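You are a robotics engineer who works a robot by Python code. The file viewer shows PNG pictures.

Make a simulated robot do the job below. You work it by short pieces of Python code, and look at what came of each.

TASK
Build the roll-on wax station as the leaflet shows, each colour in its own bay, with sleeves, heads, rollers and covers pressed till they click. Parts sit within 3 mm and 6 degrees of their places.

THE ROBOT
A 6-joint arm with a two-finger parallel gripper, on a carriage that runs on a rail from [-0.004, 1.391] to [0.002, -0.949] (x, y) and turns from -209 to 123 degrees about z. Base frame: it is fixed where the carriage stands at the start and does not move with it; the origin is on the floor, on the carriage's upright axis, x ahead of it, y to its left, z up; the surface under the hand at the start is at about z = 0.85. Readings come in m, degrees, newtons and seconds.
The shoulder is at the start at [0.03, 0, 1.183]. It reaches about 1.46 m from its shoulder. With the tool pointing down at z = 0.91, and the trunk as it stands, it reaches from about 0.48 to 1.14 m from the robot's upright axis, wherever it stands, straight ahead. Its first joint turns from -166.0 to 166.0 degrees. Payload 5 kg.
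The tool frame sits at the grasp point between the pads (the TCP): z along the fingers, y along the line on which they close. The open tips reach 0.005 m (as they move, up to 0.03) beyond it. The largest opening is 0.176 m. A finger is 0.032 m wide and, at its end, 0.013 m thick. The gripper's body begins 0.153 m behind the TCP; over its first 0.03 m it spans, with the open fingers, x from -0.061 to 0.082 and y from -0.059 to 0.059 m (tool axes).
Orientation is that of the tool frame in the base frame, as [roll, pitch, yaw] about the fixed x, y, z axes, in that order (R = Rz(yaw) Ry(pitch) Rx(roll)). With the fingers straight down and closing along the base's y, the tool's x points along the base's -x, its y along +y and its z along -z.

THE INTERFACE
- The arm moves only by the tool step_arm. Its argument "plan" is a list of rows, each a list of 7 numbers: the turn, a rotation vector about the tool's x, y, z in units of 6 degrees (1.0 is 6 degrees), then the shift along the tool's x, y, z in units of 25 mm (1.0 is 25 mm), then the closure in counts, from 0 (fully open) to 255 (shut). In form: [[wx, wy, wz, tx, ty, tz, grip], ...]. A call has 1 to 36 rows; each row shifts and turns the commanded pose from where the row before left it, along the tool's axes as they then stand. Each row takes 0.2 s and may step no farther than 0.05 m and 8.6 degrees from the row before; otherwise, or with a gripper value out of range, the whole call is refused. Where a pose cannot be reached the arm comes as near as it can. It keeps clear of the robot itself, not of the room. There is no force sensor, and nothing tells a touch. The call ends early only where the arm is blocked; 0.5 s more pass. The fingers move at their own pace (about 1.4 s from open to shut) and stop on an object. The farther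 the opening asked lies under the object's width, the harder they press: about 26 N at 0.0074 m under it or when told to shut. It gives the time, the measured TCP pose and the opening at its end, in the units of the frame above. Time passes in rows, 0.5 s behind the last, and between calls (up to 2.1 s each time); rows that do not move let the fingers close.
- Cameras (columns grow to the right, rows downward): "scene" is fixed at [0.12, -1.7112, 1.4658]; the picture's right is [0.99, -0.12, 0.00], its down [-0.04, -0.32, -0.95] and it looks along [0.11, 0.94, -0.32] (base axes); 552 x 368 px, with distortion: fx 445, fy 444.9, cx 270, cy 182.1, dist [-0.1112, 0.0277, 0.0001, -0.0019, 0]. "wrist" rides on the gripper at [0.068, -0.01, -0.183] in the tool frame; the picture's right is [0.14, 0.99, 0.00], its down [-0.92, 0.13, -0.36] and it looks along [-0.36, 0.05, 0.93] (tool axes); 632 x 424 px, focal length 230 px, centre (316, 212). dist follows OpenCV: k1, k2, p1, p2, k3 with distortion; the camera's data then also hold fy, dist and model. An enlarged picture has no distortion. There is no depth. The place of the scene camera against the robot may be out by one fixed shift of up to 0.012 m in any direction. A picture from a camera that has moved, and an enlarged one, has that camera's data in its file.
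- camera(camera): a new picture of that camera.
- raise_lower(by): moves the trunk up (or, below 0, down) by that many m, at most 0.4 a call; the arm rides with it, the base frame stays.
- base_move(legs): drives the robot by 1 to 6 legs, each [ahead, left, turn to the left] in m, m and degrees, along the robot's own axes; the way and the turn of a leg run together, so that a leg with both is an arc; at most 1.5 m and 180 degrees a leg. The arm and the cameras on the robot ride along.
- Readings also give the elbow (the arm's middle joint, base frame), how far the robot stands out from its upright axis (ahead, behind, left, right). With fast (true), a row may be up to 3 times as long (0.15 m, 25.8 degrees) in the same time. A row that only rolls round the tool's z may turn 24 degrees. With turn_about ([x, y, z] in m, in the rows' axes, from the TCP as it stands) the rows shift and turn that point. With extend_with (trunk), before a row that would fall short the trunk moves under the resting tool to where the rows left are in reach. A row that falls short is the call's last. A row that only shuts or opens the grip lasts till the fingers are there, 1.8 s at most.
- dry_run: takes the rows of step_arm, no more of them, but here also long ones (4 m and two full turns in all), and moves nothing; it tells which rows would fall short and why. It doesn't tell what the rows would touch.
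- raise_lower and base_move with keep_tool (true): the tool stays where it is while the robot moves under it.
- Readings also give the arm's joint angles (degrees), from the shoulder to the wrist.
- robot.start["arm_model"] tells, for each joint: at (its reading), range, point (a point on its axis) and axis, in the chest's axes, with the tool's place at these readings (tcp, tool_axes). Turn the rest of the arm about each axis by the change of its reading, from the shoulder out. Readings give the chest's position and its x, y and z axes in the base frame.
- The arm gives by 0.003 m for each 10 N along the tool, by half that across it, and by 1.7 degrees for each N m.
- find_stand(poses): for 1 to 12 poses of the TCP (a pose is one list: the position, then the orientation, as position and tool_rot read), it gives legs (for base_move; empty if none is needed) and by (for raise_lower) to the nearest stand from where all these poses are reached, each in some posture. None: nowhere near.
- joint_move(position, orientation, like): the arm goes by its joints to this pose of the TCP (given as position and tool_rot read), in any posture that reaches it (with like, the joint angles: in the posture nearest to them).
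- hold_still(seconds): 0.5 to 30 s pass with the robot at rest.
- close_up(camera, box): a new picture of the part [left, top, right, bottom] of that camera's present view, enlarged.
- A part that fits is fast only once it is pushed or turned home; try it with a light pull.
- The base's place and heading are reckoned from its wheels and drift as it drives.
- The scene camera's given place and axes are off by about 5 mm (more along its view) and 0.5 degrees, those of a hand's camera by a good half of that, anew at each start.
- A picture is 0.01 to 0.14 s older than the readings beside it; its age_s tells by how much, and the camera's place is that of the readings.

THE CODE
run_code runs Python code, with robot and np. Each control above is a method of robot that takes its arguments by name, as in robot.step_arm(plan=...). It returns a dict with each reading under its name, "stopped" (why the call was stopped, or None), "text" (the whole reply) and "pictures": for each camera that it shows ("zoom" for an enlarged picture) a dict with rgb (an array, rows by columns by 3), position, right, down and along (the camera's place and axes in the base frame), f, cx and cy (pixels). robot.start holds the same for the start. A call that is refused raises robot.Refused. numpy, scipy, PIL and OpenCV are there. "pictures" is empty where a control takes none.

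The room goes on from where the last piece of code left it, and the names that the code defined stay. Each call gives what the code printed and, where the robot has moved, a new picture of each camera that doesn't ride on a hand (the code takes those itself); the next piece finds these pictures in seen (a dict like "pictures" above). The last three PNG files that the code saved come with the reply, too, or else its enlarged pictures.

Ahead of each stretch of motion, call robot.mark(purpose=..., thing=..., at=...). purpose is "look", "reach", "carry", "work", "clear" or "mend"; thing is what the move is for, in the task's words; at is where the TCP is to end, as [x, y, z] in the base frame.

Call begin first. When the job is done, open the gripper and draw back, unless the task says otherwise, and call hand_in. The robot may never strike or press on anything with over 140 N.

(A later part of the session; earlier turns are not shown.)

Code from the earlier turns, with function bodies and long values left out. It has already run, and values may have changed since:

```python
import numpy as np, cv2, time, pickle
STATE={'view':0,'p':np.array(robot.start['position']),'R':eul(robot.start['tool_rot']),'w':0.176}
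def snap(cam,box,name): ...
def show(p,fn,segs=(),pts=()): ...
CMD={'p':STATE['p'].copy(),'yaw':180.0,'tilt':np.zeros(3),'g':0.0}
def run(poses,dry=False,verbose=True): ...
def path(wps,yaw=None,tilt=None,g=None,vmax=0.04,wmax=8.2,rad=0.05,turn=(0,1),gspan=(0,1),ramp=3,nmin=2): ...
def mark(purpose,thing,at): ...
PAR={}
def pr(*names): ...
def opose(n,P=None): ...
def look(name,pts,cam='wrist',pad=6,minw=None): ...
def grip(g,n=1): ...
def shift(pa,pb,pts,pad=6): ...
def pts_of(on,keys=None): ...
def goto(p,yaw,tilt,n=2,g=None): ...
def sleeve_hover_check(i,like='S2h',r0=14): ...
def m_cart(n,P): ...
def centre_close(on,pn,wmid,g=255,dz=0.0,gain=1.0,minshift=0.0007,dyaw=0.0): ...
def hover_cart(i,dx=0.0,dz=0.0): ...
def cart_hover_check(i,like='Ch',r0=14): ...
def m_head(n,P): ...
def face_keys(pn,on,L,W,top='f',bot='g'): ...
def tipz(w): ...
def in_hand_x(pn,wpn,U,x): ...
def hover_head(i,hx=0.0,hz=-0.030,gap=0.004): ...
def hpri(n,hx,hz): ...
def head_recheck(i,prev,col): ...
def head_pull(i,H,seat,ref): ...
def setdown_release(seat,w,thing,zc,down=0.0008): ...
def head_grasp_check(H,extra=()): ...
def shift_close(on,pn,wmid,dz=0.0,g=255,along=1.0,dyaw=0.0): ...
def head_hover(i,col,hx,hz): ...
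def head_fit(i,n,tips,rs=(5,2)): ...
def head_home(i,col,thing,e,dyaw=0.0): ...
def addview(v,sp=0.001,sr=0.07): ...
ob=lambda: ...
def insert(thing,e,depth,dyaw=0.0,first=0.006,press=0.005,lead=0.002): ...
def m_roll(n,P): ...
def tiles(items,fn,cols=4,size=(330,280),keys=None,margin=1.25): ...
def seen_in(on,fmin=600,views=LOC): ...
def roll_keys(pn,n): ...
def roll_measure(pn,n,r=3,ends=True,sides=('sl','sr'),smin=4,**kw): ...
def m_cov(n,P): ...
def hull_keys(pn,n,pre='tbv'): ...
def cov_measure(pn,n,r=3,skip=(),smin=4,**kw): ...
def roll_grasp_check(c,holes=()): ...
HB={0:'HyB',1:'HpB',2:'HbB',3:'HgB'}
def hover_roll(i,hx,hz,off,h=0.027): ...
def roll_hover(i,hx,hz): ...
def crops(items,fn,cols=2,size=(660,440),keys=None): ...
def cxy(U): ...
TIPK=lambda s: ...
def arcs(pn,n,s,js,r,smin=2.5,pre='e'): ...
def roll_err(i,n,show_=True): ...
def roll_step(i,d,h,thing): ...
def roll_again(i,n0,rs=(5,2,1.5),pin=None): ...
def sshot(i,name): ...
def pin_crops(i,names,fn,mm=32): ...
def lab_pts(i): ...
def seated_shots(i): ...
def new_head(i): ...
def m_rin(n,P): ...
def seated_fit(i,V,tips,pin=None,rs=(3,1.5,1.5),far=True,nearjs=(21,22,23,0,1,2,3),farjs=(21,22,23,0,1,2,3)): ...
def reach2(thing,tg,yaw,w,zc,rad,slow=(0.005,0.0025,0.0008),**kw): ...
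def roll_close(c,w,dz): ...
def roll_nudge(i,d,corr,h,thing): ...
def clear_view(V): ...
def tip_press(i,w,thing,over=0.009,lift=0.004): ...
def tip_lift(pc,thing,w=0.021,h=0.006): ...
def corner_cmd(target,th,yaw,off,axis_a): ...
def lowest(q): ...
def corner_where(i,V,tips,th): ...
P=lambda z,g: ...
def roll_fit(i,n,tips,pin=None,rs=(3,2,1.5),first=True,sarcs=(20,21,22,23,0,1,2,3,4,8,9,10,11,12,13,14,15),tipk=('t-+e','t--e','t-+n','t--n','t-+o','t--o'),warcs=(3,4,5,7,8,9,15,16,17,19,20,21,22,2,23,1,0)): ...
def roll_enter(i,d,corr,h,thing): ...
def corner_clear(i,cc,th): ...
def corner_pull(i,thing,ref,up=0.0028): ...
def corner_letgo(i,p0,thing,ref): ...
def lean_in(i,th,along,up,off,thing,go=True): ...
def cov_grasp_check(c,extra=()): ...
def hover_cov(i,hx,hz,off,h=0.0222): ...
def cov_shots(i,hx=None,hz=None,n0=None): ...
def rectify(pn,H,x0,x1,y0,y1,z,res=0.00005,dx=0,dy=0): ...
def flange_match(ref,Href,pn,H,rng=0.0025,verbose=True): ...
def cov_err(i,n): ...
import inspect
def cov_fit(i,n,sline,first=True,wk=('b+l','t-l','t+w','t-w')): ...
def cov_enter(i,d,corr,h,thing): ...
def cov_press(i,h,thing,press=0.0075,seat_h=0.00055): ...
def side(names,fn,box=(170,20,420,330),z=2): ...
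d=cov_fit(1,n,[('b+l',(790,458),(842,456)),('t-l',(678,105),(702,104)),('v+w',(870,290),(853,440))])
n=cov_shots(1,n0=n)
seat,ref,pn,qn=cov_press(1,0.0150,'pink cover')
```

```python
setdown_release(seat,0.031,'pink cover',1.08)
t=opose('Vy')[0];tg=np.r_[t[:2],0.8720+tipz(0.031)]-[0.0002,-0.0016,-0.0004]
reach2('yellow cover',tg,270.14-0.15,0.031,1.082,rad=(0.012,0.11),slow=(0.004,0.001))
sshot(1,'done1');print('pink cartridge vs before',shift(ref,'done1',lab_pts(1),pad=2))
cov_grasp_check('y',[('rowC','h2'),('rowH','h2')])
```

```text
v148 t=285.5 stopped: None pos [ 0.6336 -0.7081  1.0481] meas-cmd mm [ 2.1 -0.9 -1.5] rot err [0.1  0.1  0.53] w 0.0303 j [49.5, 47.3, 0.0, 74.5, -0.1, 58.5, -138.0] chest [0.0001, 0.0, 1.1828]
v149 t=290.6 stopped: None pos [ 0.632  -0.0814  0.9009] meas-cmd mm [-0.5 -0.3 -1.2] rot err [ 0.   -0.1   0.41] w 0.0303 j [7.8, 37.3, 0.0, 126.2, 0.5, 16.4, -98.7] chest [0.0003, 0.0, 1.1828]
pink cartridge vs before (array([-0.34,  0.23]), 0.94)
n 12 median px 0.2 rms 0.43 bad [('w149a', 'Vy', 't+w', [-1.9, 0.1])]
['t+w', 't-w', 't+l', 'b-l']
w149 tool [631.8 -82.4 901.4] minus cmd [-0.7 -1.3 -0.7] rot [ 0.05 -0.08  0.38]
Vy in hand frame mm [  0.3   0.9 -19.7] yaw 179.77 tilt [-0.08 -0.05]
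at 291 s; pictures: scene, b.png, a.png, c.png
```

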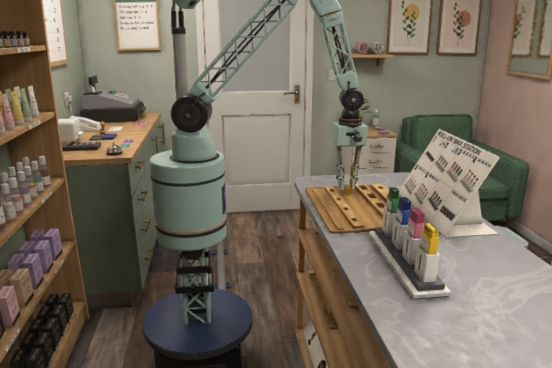

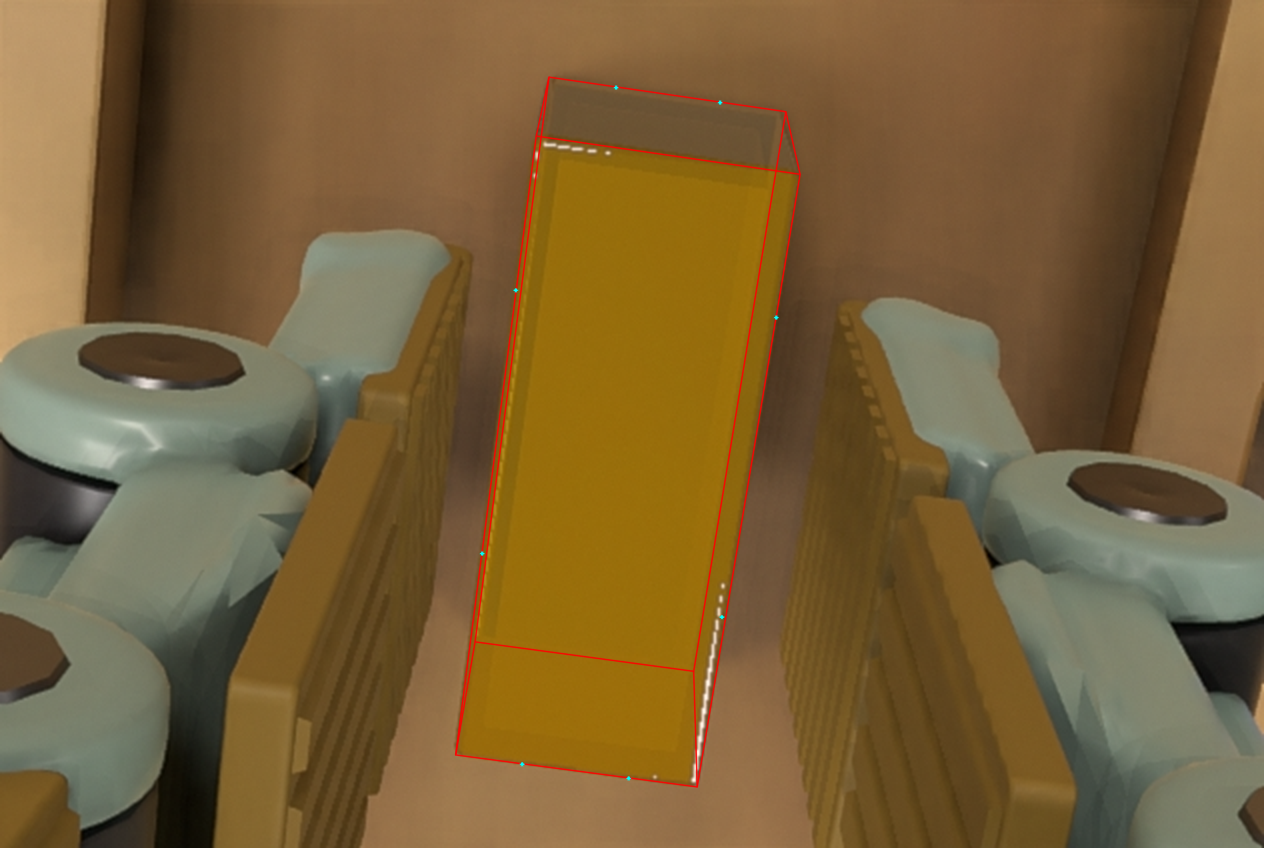

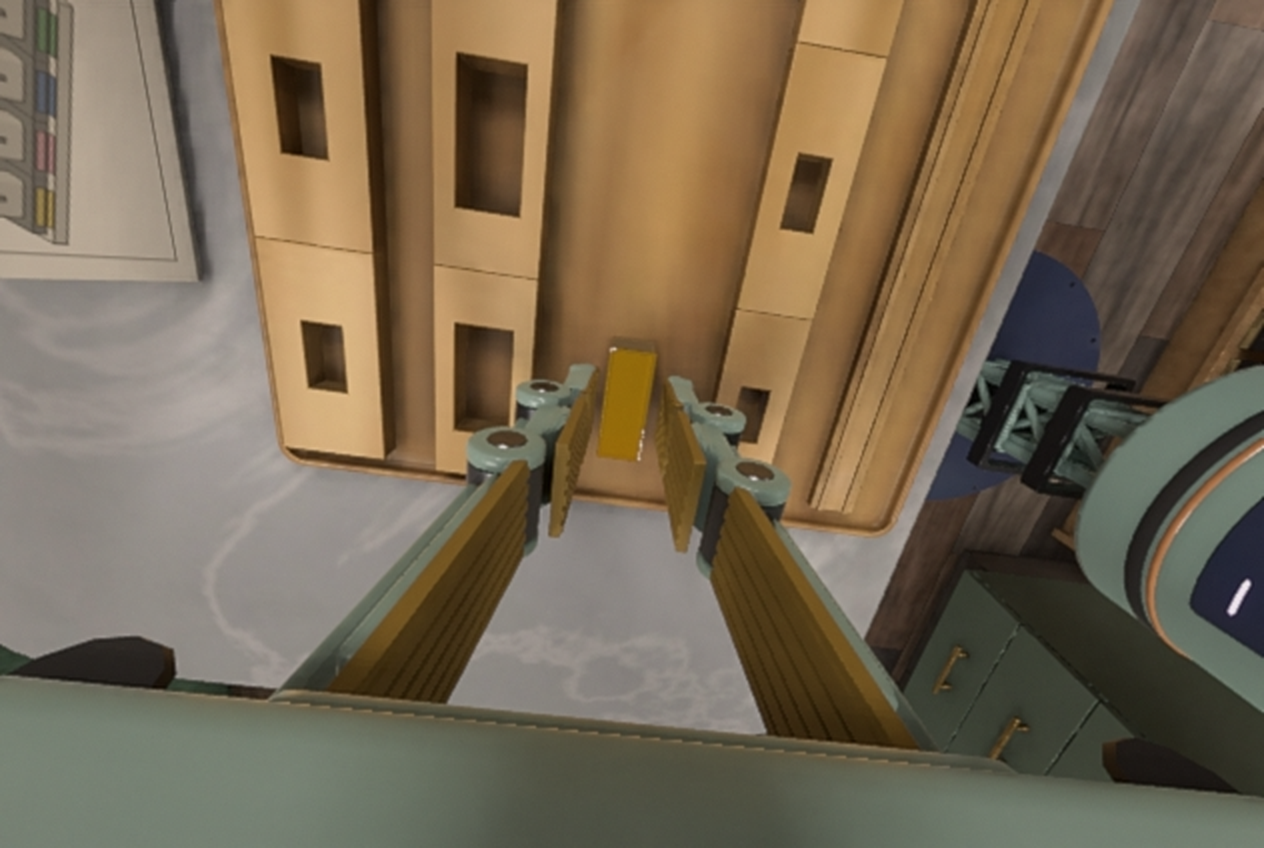

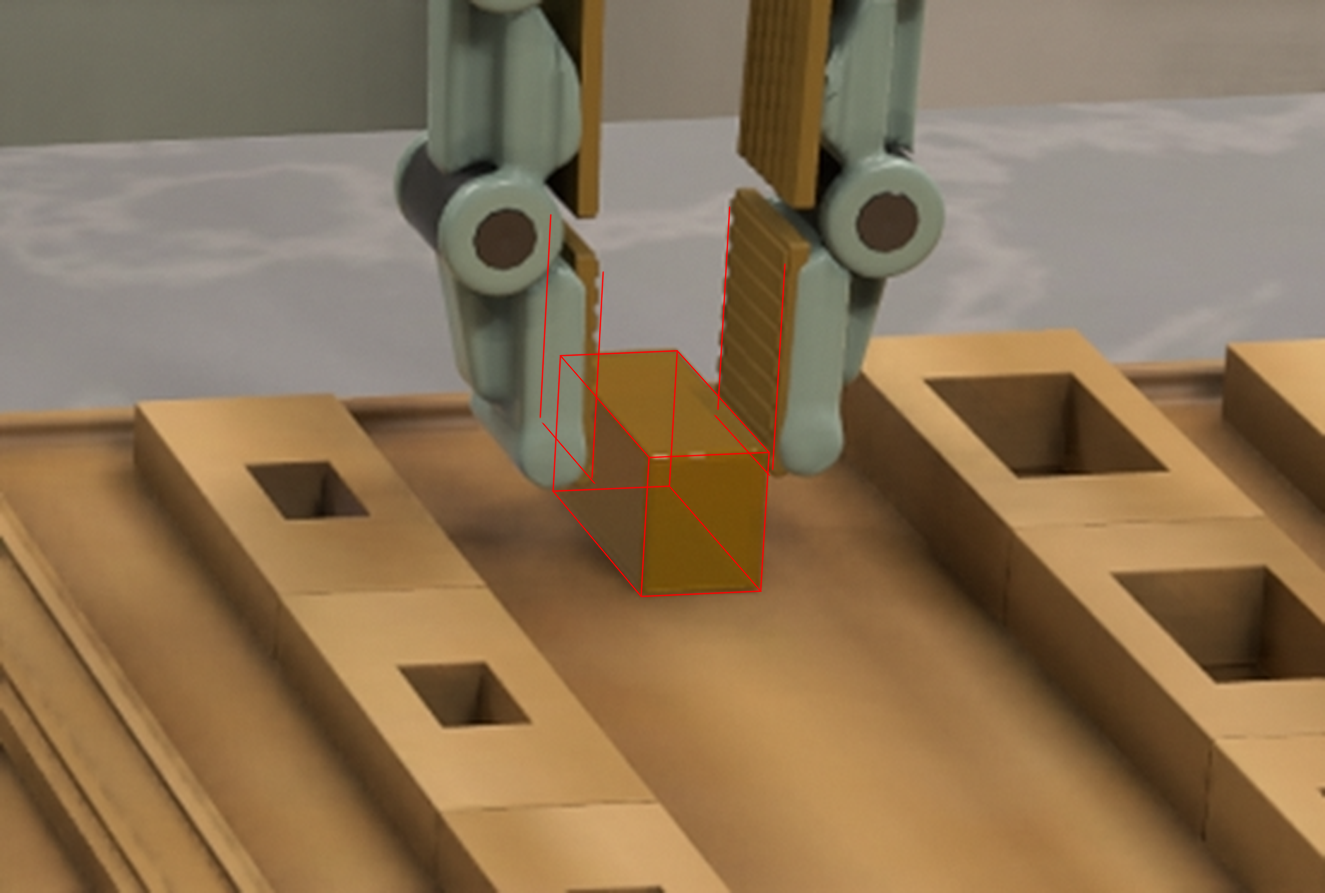

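```python
mark('reach','yellow cover',CMD['p'])
run(grip(255))
assert 0.019<STATE['w']<0.0225
hx,hz=0.0002,-0.0194
pr(HB[0])
reach2('yellow cover',hover_cov(0,hx,hz,(0.0023,-0.0013,-0.0004)),PAR[HB[0]+'.a']+180-0.3,None,1.097,rad=(0.11,0.02),slow=(0.008,0.0045,0.0022,0.0007))
n=cov_shots(0,hx,hz)
```

```text
v150 t=291.3 stopped: None pos [ 0.6318 -0.0814  0.901 ] meas-cmd mm [-0.7 -0.3 -1.1] rot err [ 0.   -0.1   0.41] w 0.0213 j [7.8, 37.3, 0.0, 126.2, 0.5, 16.4, -98.7] chest [0.0001, 0.0, 1.1828]
HyB95 x=629.74(0.09) y=-797.22(0.10) z=1002.48(0.08) a=88.75(0.11) tx=0.13(0.12) ty=0.22(0.24)
v151 t=297.3 stopped: None pos [ 0.6305 -0.7977  1.0682] meas-cmd mm [ 3.1 -2.  -1.3] rot err [0.1  0.1  0.25] w 0.0213 j [53.0, 53.1, 0.0, 59.2, 0.0, 68.0, -141.7] chest [0.0002, -0.0001, 1.1828]
at 297 s; pictures: scene, b.png, c.png
```

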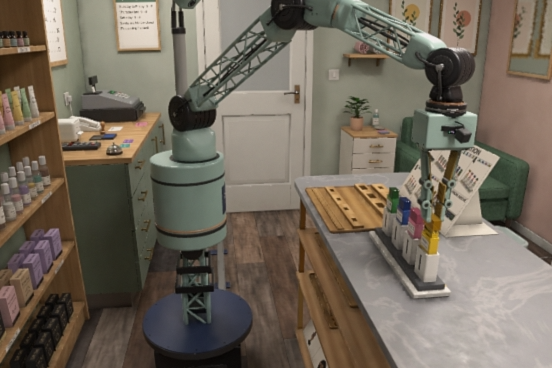

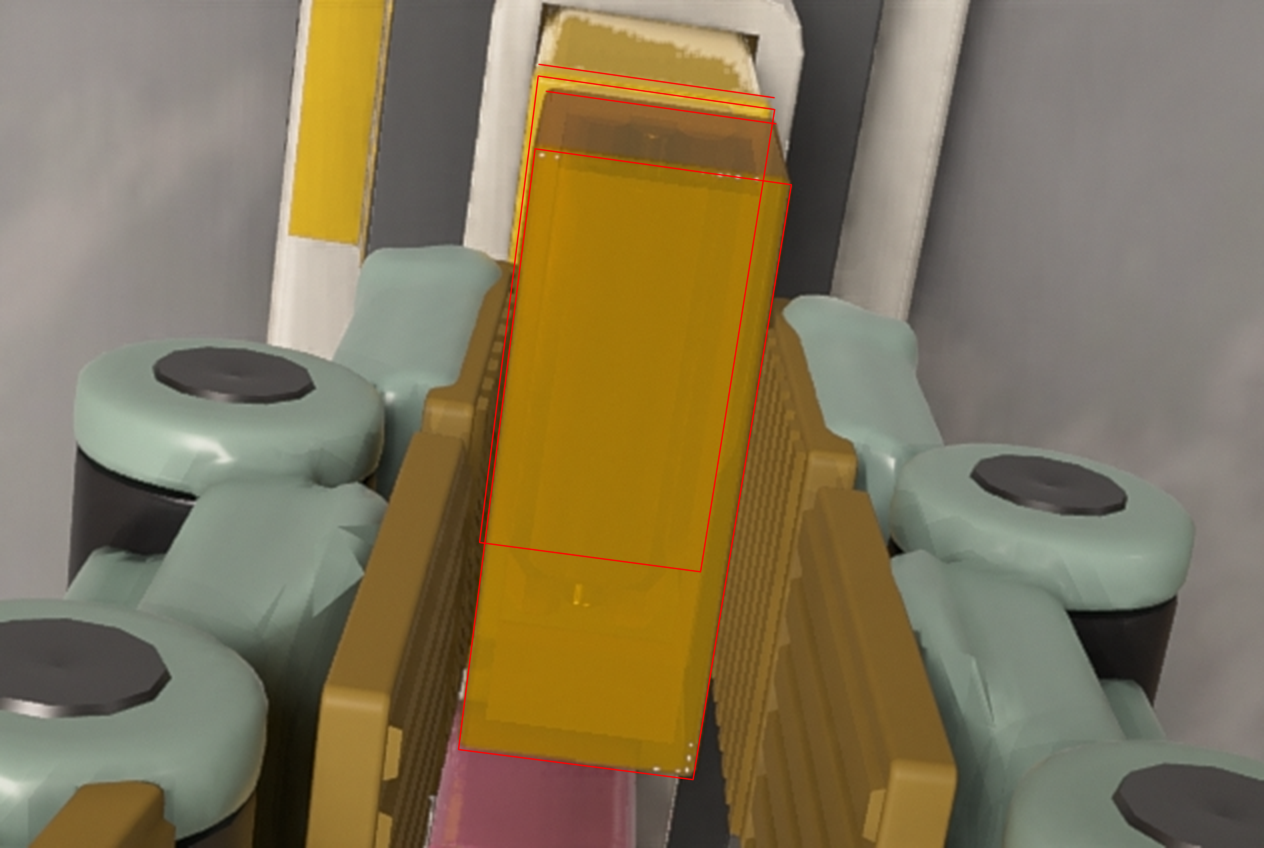

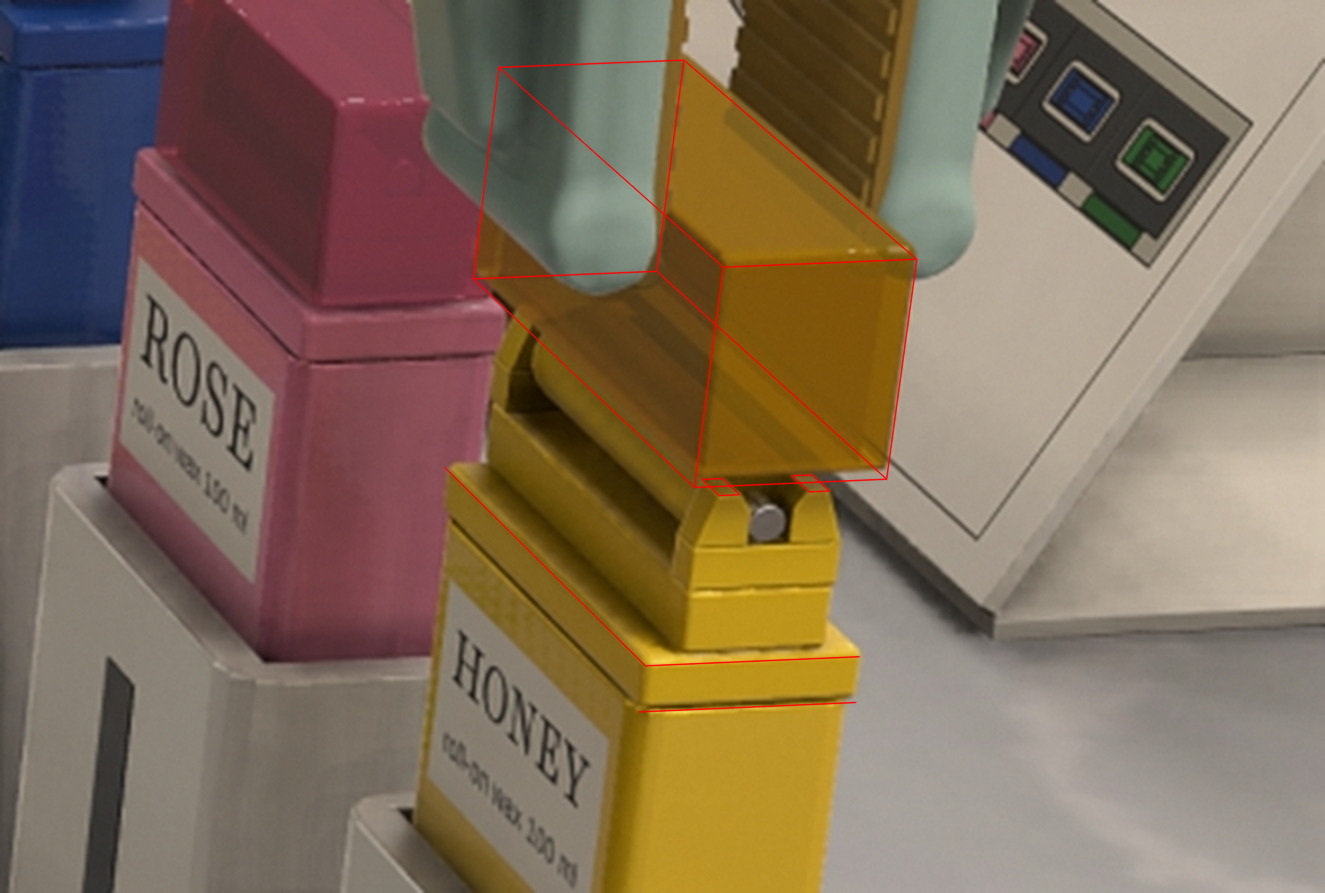

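```python
src=inspect.getsource(flange_match).replace("x0,x1=-0.0256,-0.020","x0,x1=FX");exec(src);FX=(-0.0270,-0.0243)
d=cov_fit(0,n,[('b+l',(825,471),(878,469)),('t+w',(695,66),(722,89)),('v+w',(912,295),(890,455))])
```

```text
[('f-l', 0.77, [0.0, 0.05]), ('f-w', 0.86, [0.0, -0.1])]
n 13 median px 0.22 rms 0.37 bad []
['t+w', 't-l', 't-w', 'b+l', 'i-l', 'f-l', 'g-l', 'v-l']
Vy151 x=0.20(0.11) y=0.08(0.03) z=-19.72(0.21) a=0.06(0.15) tx=0.13(0.39) ty=-0.95(0.23)
HyB151 x=629.97(0.14) y=-797.23(0.09) z=1002.47(0.12) a=88.74(0.24) tx=0.02(0.26) ty=-0.03(0.27)
w151 tool [ 629.6 -797.6 1069.7] minus cmd [ 2.2 -1.9  0.3] rot [0.15 0.08 0.26]
cover mouth in head frame mm (along, across, up) [-0.91  0.24 22.54] yaw 0.03 lean [0.82 0.02]
at 297 s; pictures: a.png, b.png
```

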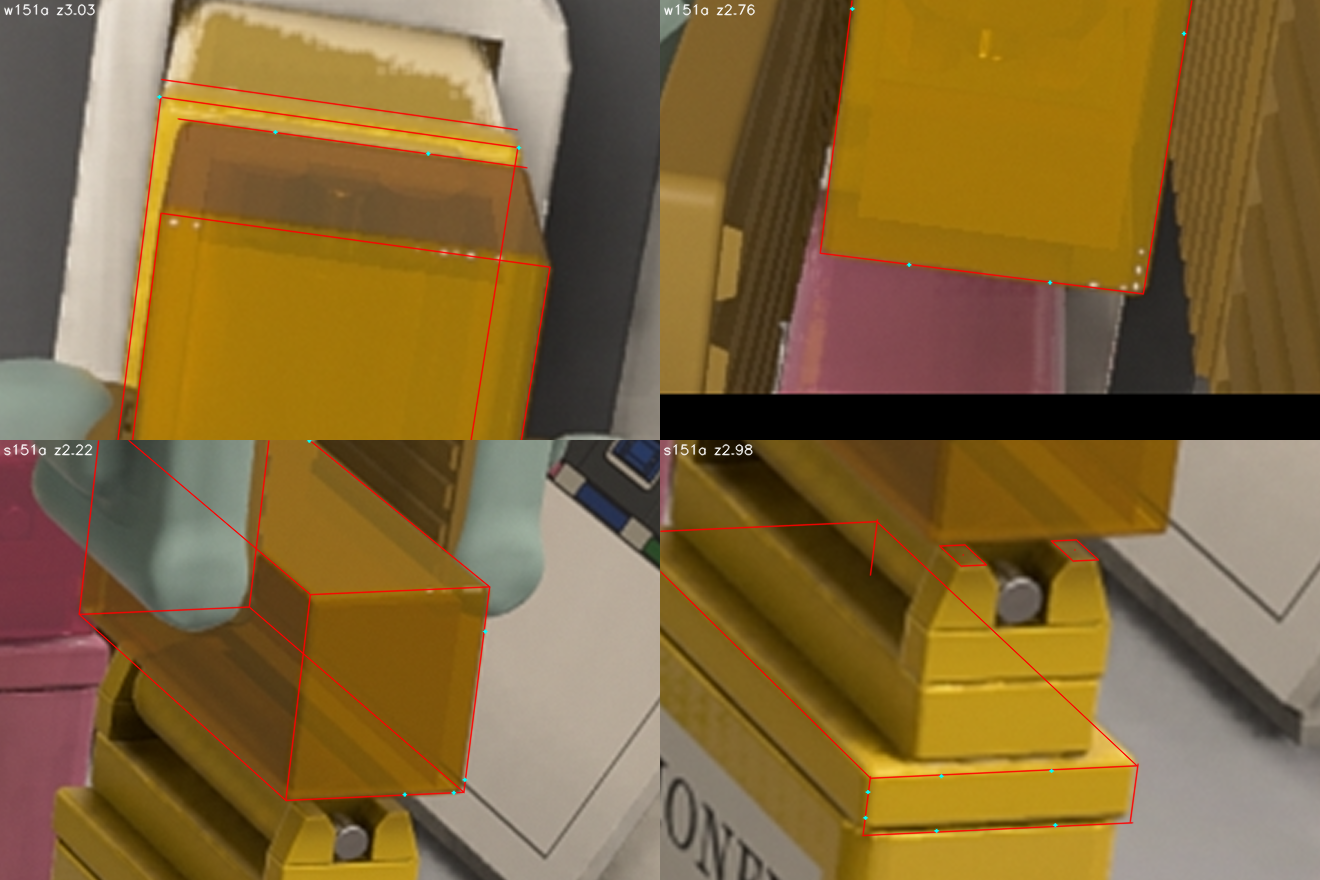

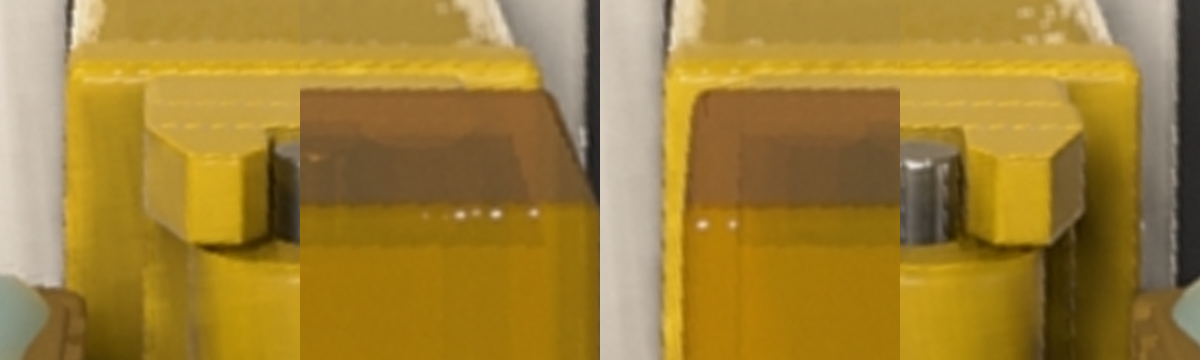

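```python
sshot(0,'e0');d_prev=d.copy()
roll_nudge(0,d,(0.0007,-0.0001),0.0204,'yellow cover')
n=cov_shots(0,n0=n)
```

```text
v152 t=298.1 stopped: None pos [ 0.6301 -0.7967  1.0661] meas-cmd mm [ 2.5 -1.7 -1.2] rot err [0.1  0.1  0.25] w 0.0213 j [53.0, 53.1, 0.0, 59.5, 0.0, 67.7, -141.7] chest [0.0002, -0.0001, 1.1828]
at 298 s; pictures: scene, b.png, c.png
```

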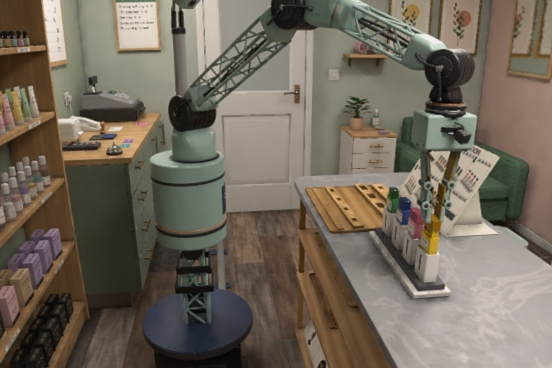

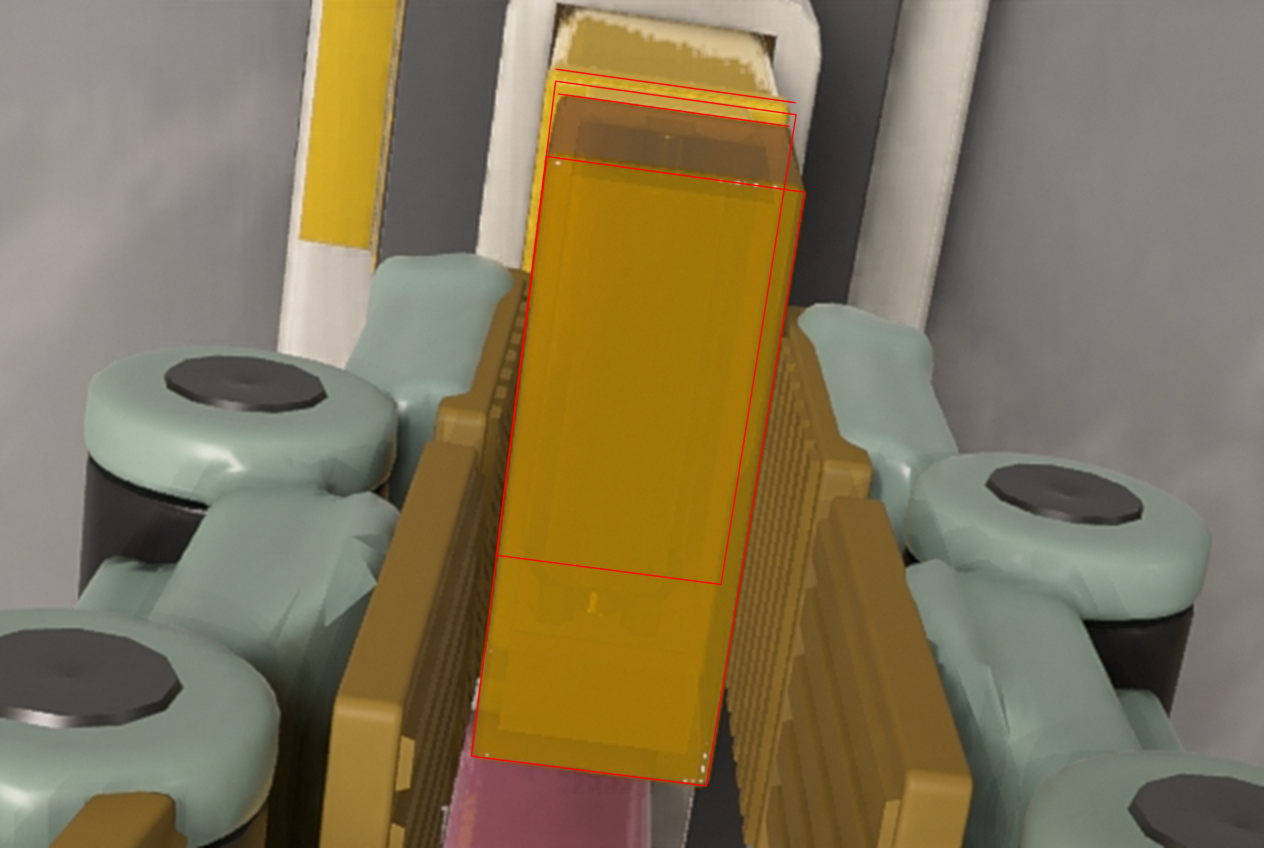

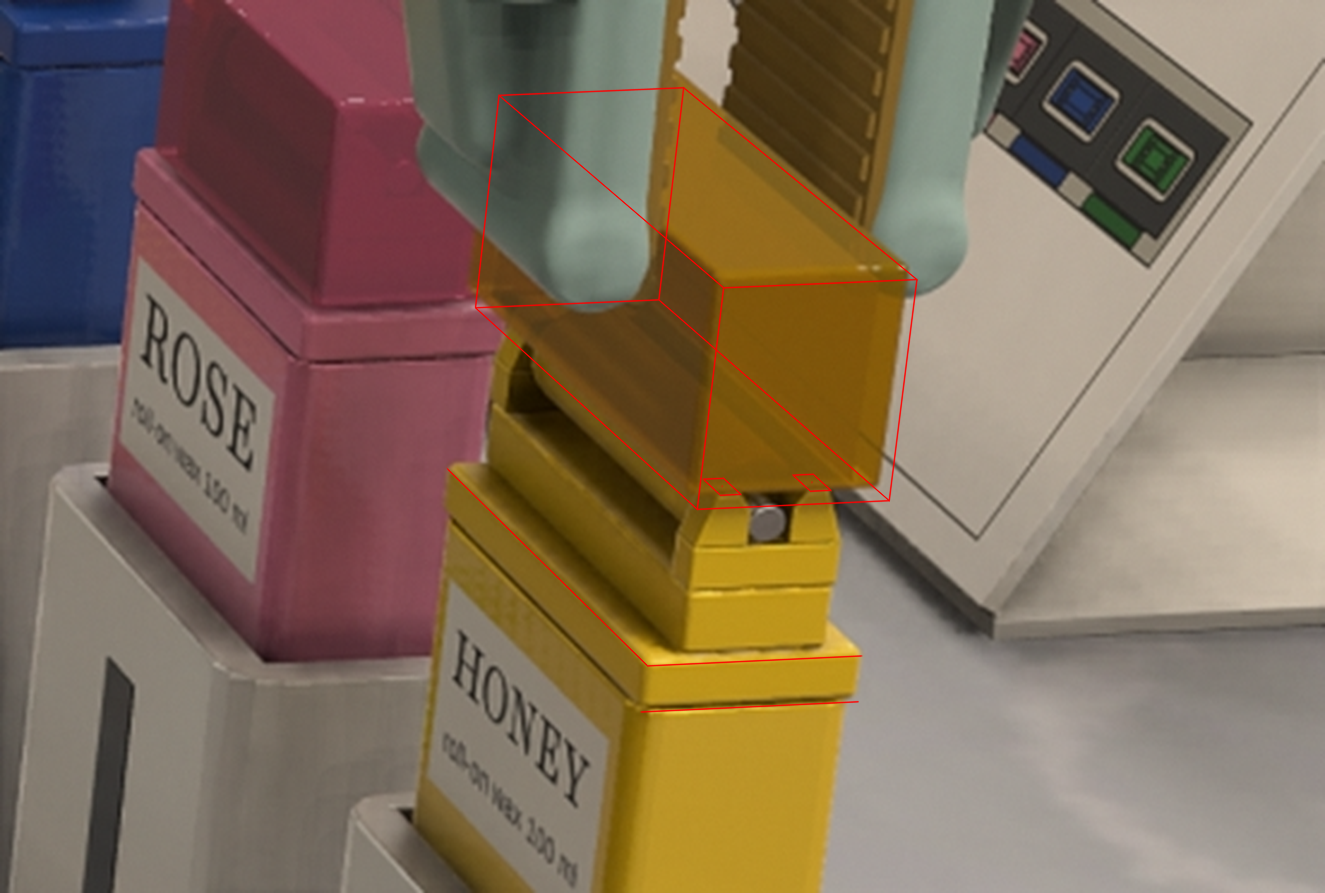

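```python
d=cov_fit(0,n,[('b+l',(835,488),(872,487)),('t+w',(688,83),(715,106)),('v+w',(903,315),(882,470))],first=False)
```

```text
[('f-l', 0.76, [0.0, -0.05]), ('f-w', 0.84, [0.0, -0.05])]
n 13 median px 0.18 rms 0.35 bad []
['t+w', 't-l', 't-w', 'b+l', 'i-l', 'f-l', 'g-l', 'v-l']
Vy152 x=0.18(0.08) y=0.08(0.03) z=-19.74(0.14) a=0.02(0.13) tx=0.13(0.25) ty=-0.92(0.18)
HyB151 x=629.98(0.14) y=-797.21(0.09) z=1002.46(0.12) a=88.70(0.23) tx=0.03(0.26) ty=-0.05(0.27)
w152 tool [ 629.7 -796.5 1067.2] minus cmd [ 2.2 -1.5 -0.1] rot [0.14 0.1  0.16]
cover mouth in head frame mm (along, across, up) [ 0.26  0.18 20.  ] yaw -0.08 lean [ 0.82 -0.02]
at 298 s; pictures: a.png, b.png
```

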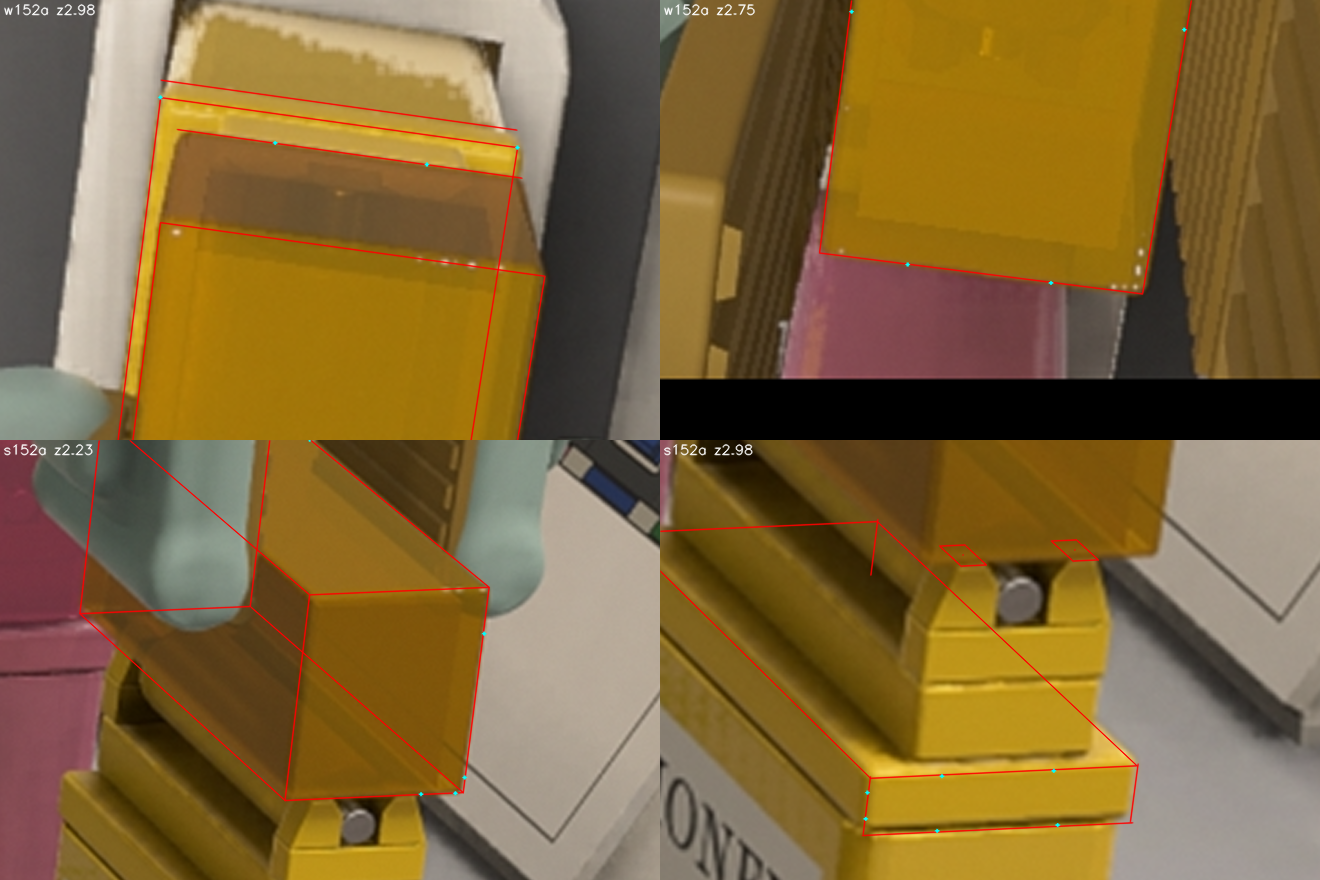

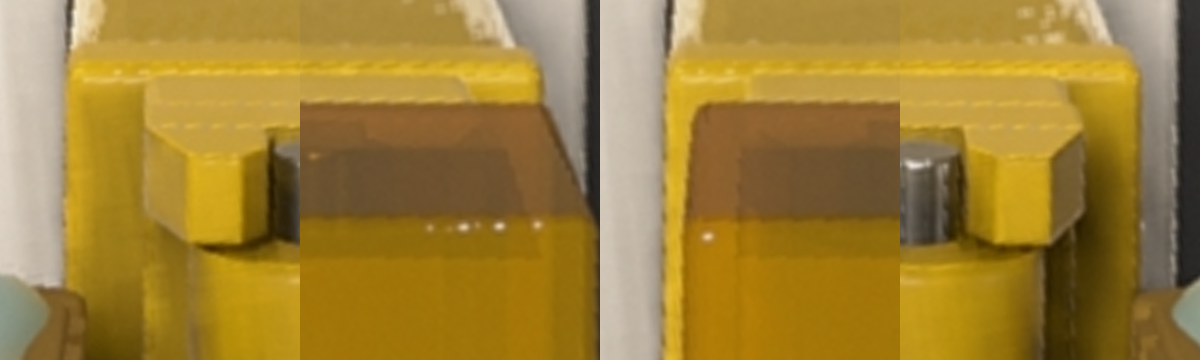

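```python
t,R=opose(HB[0]);a=CMD['p']+R@np.array([-0.00012,-0.00005,0]);b=a+[0,0,0.015-d[2]];mark('carry','yellow cover',b)
run([(a+(b-a)*x,CMD['yaw'],CMD['tilt'].copy(),CMD['g']) for x in(0.12,0.32,0.62,1)])
n=cov_shots(0,n0=n);sshot(0,'e1');print('cartridge',shift('e0','e1',lab_pts(0),pad=2));side(['s152a','e1'],'a.png')
```

```text
v153 t=299.1 stopped: None pos [ 0.6303 -0.796   1.0623] meas-cmd mm [ 2.7 -0.9 -0. ] rot err [0.1  0.1  0.25] w 0.0213 j [53.0, 53.2, 0.0, 59.7, 0.0, 67.3, -141.7] chest [0.0001, 0.0, 1.1828]
cartridge (array([0., 0.]), 1.0)
at 299 s; pictures: scene, b.png, c.png, a.png
```

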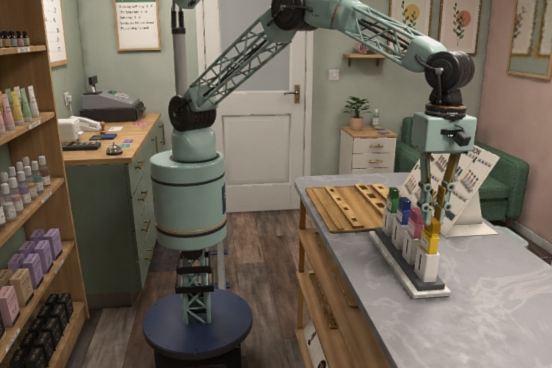

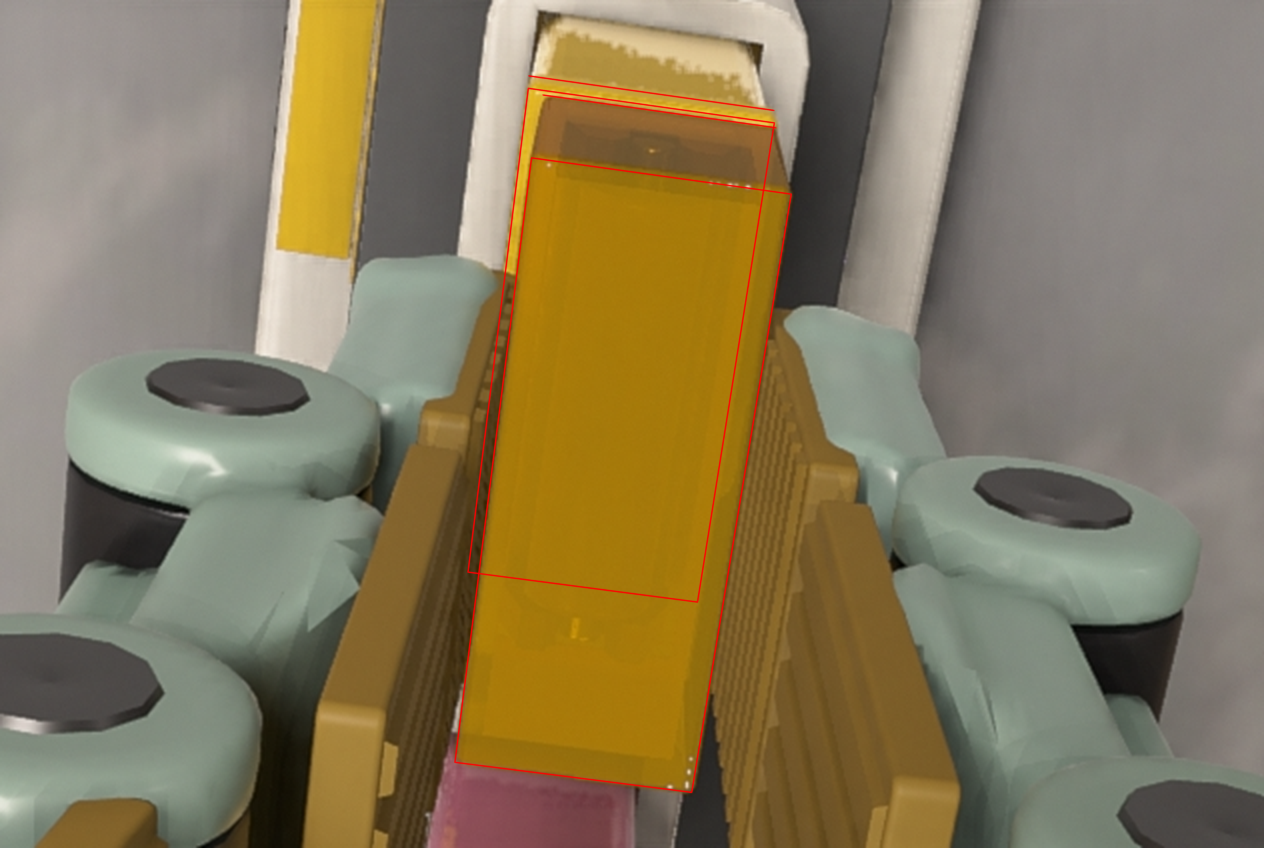

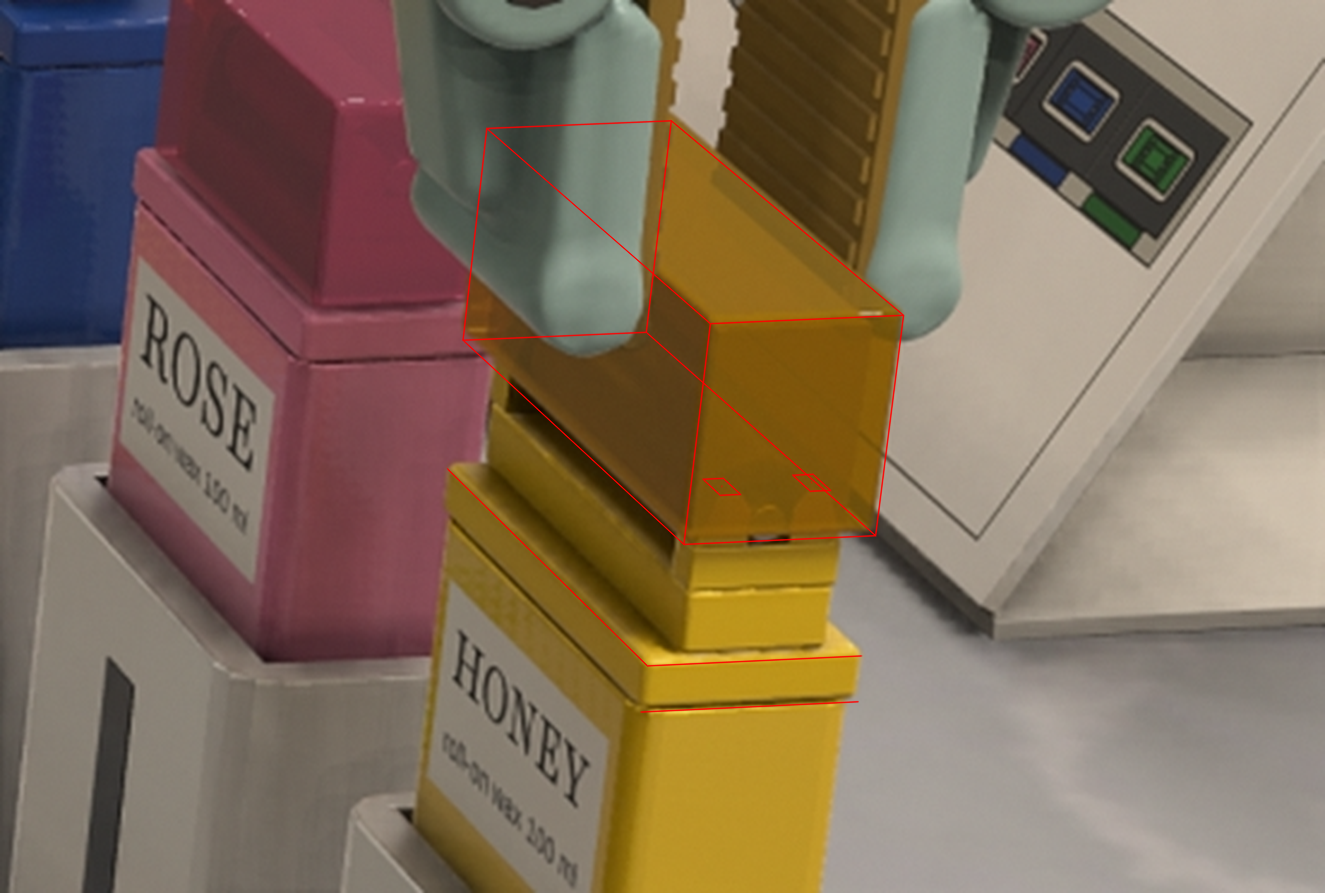

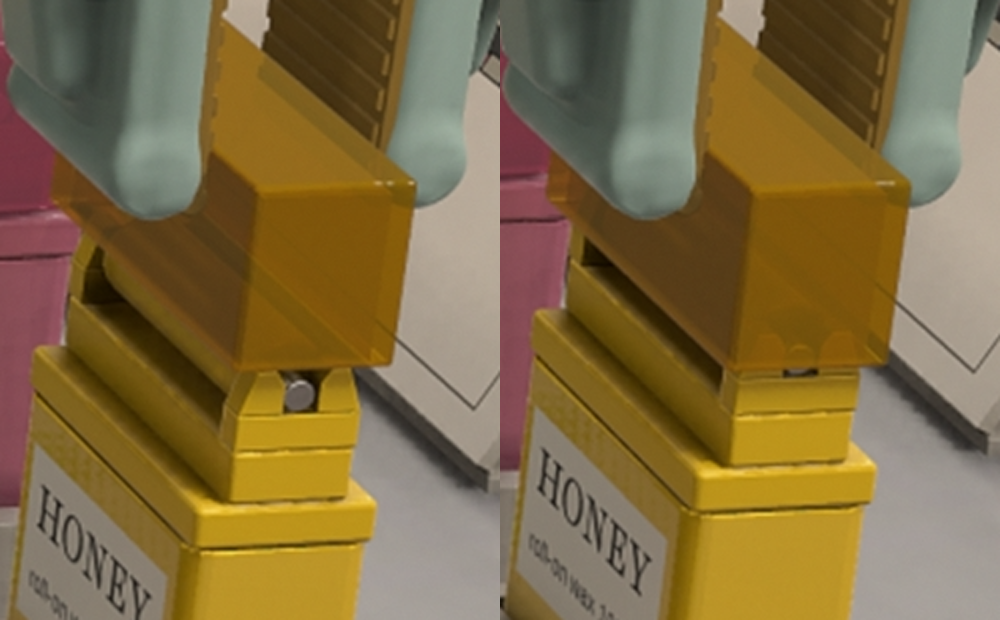

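```python
seat,ref,pn,qn=cov_press(0,0.0150,'yellow cover');side([ref,pn,qn],'a.png')
```

```text
v154 t=300.6 stopped: None pos [ 0.6305 -0.7954  1.0477] meas-cmd mm [ 2.9 -0.3  7.3] rot err [-0.   -0.1   0.35] w 0.0213 j [53.0, 53.7, 0.0, 60.6, 0.1, 65.7, -141.8] chest [0.0002, -0.0004, 1.1841]
v155 t=301.5 stopped: None pos [ 0.6295 -0.7962  1.0494] meas-cmd mm [ 1.9 -1.1 -2. ] rot err [ 0.1  -0.1   0.35] w 0.0213 j [53.0, 53.5, 0.0, 60.6, 0.1, 66.0, -141.8] chest [0.0006, -0.0009, 1.1838]
cartridge: pressed (array([-0.1 , -0.09]), 0.9) pulled (array([-0.14,  1.82]), 0.88)
at 301 s; pictures: scene, a.png
```

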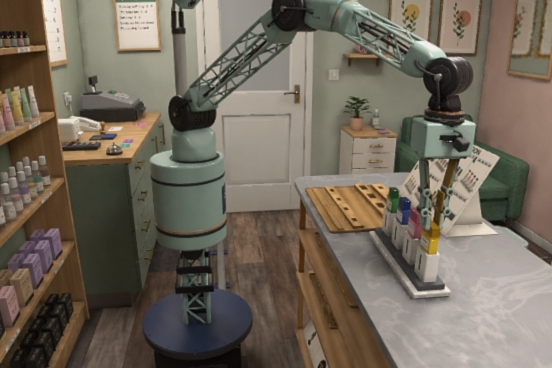

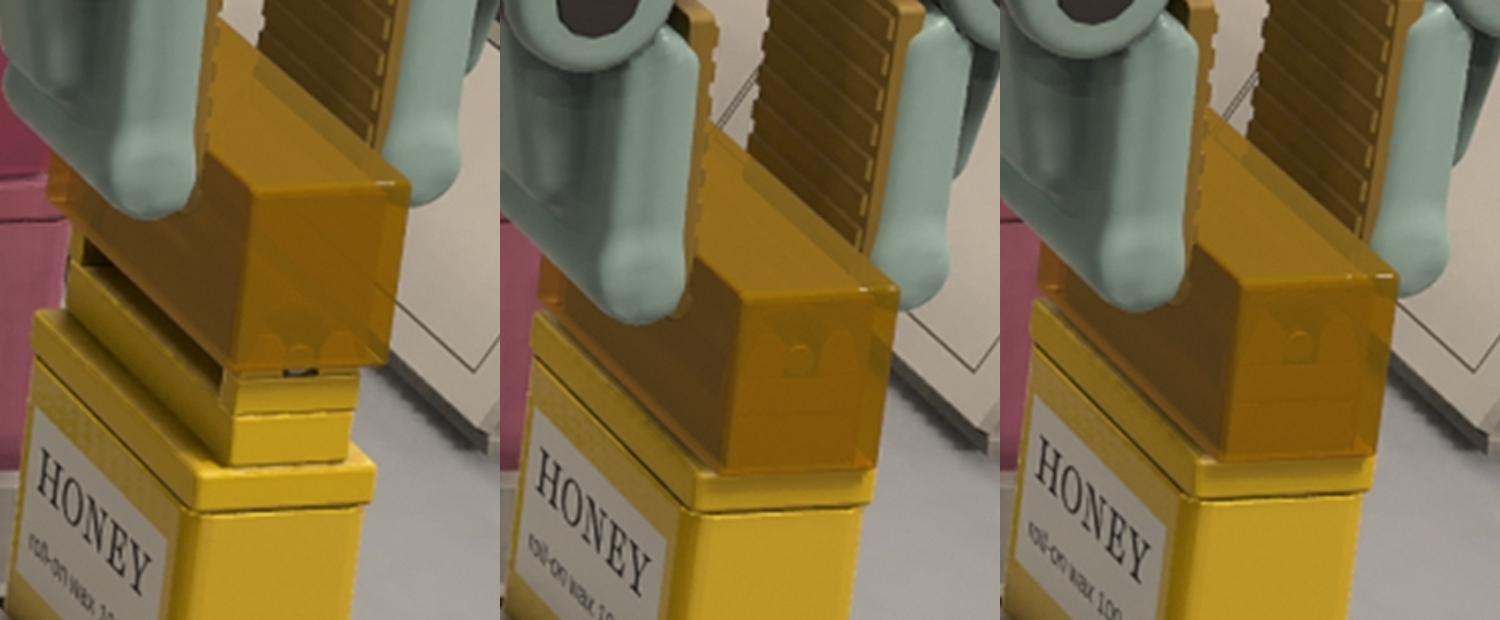

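```python
end=np.array([0.55,-0.70,1.20])
setdown_release(seat,0.034,'yellow cover',1.11)
pl=path([[*CMD['p'][:2],1.13],end],g=0.0,rad=(0.04,),gspan=(0.15,0.95),vmax=0.03)
txt=run(pl,dry=True);assert txt=='every row is in reach',txt
mark('clear','yellow cover',end);run(pl)
sshot(0,'done0');print('yellow cartridge vs before',shift(ref,'done0',lab_pts(0),pad=2))
allp=np.vstack([pts_of('SB%d'%i,['o']) for i in range(4)]+[[opose(HB[i])[0]+[0,0,0.035],opose(HB[i])[0]-[0,0,0.15]] for i in range(4)])
look('fin',allp,'scene',pad=10);show('fin','a.png')
snap('wrist',None,'finw');show('finw','b.png')
snap('scene',(395,125,505,240),'leaf');show('leaf','c.png')
```

```text
v156 t=302.5 stopped: None pos [ 0.6302 -0.7957  1.0459] meas-cmd mm [ 2.6 -0.6 -1.2] rot err [ 0.1  -0.    0.35] w 0.0344 j [53.0, 53.7, 0.0, 60.7, 0.1, 65.7, -141.8] chest [-0.0009, -0.0003, 1.1829]
v157 t=305.0 stopped: None pos [ 0.5537 -0.7016  1.1979] meas-cmd mm [ 3.7 -1.6 -2.1] rot err [-0.21 -0.29  0.15] w 0.1758 j [53.3, 36.5, 0.0, 77.0, 0.0, 66.1, -142.0] chest [-0.0009, -0.0004, 1.1829]
yellow cartridge vs before (array([-0.45,  0.05]), 0.93)
at 305 s; pictures: scene, a.png, b.png, c.png
```

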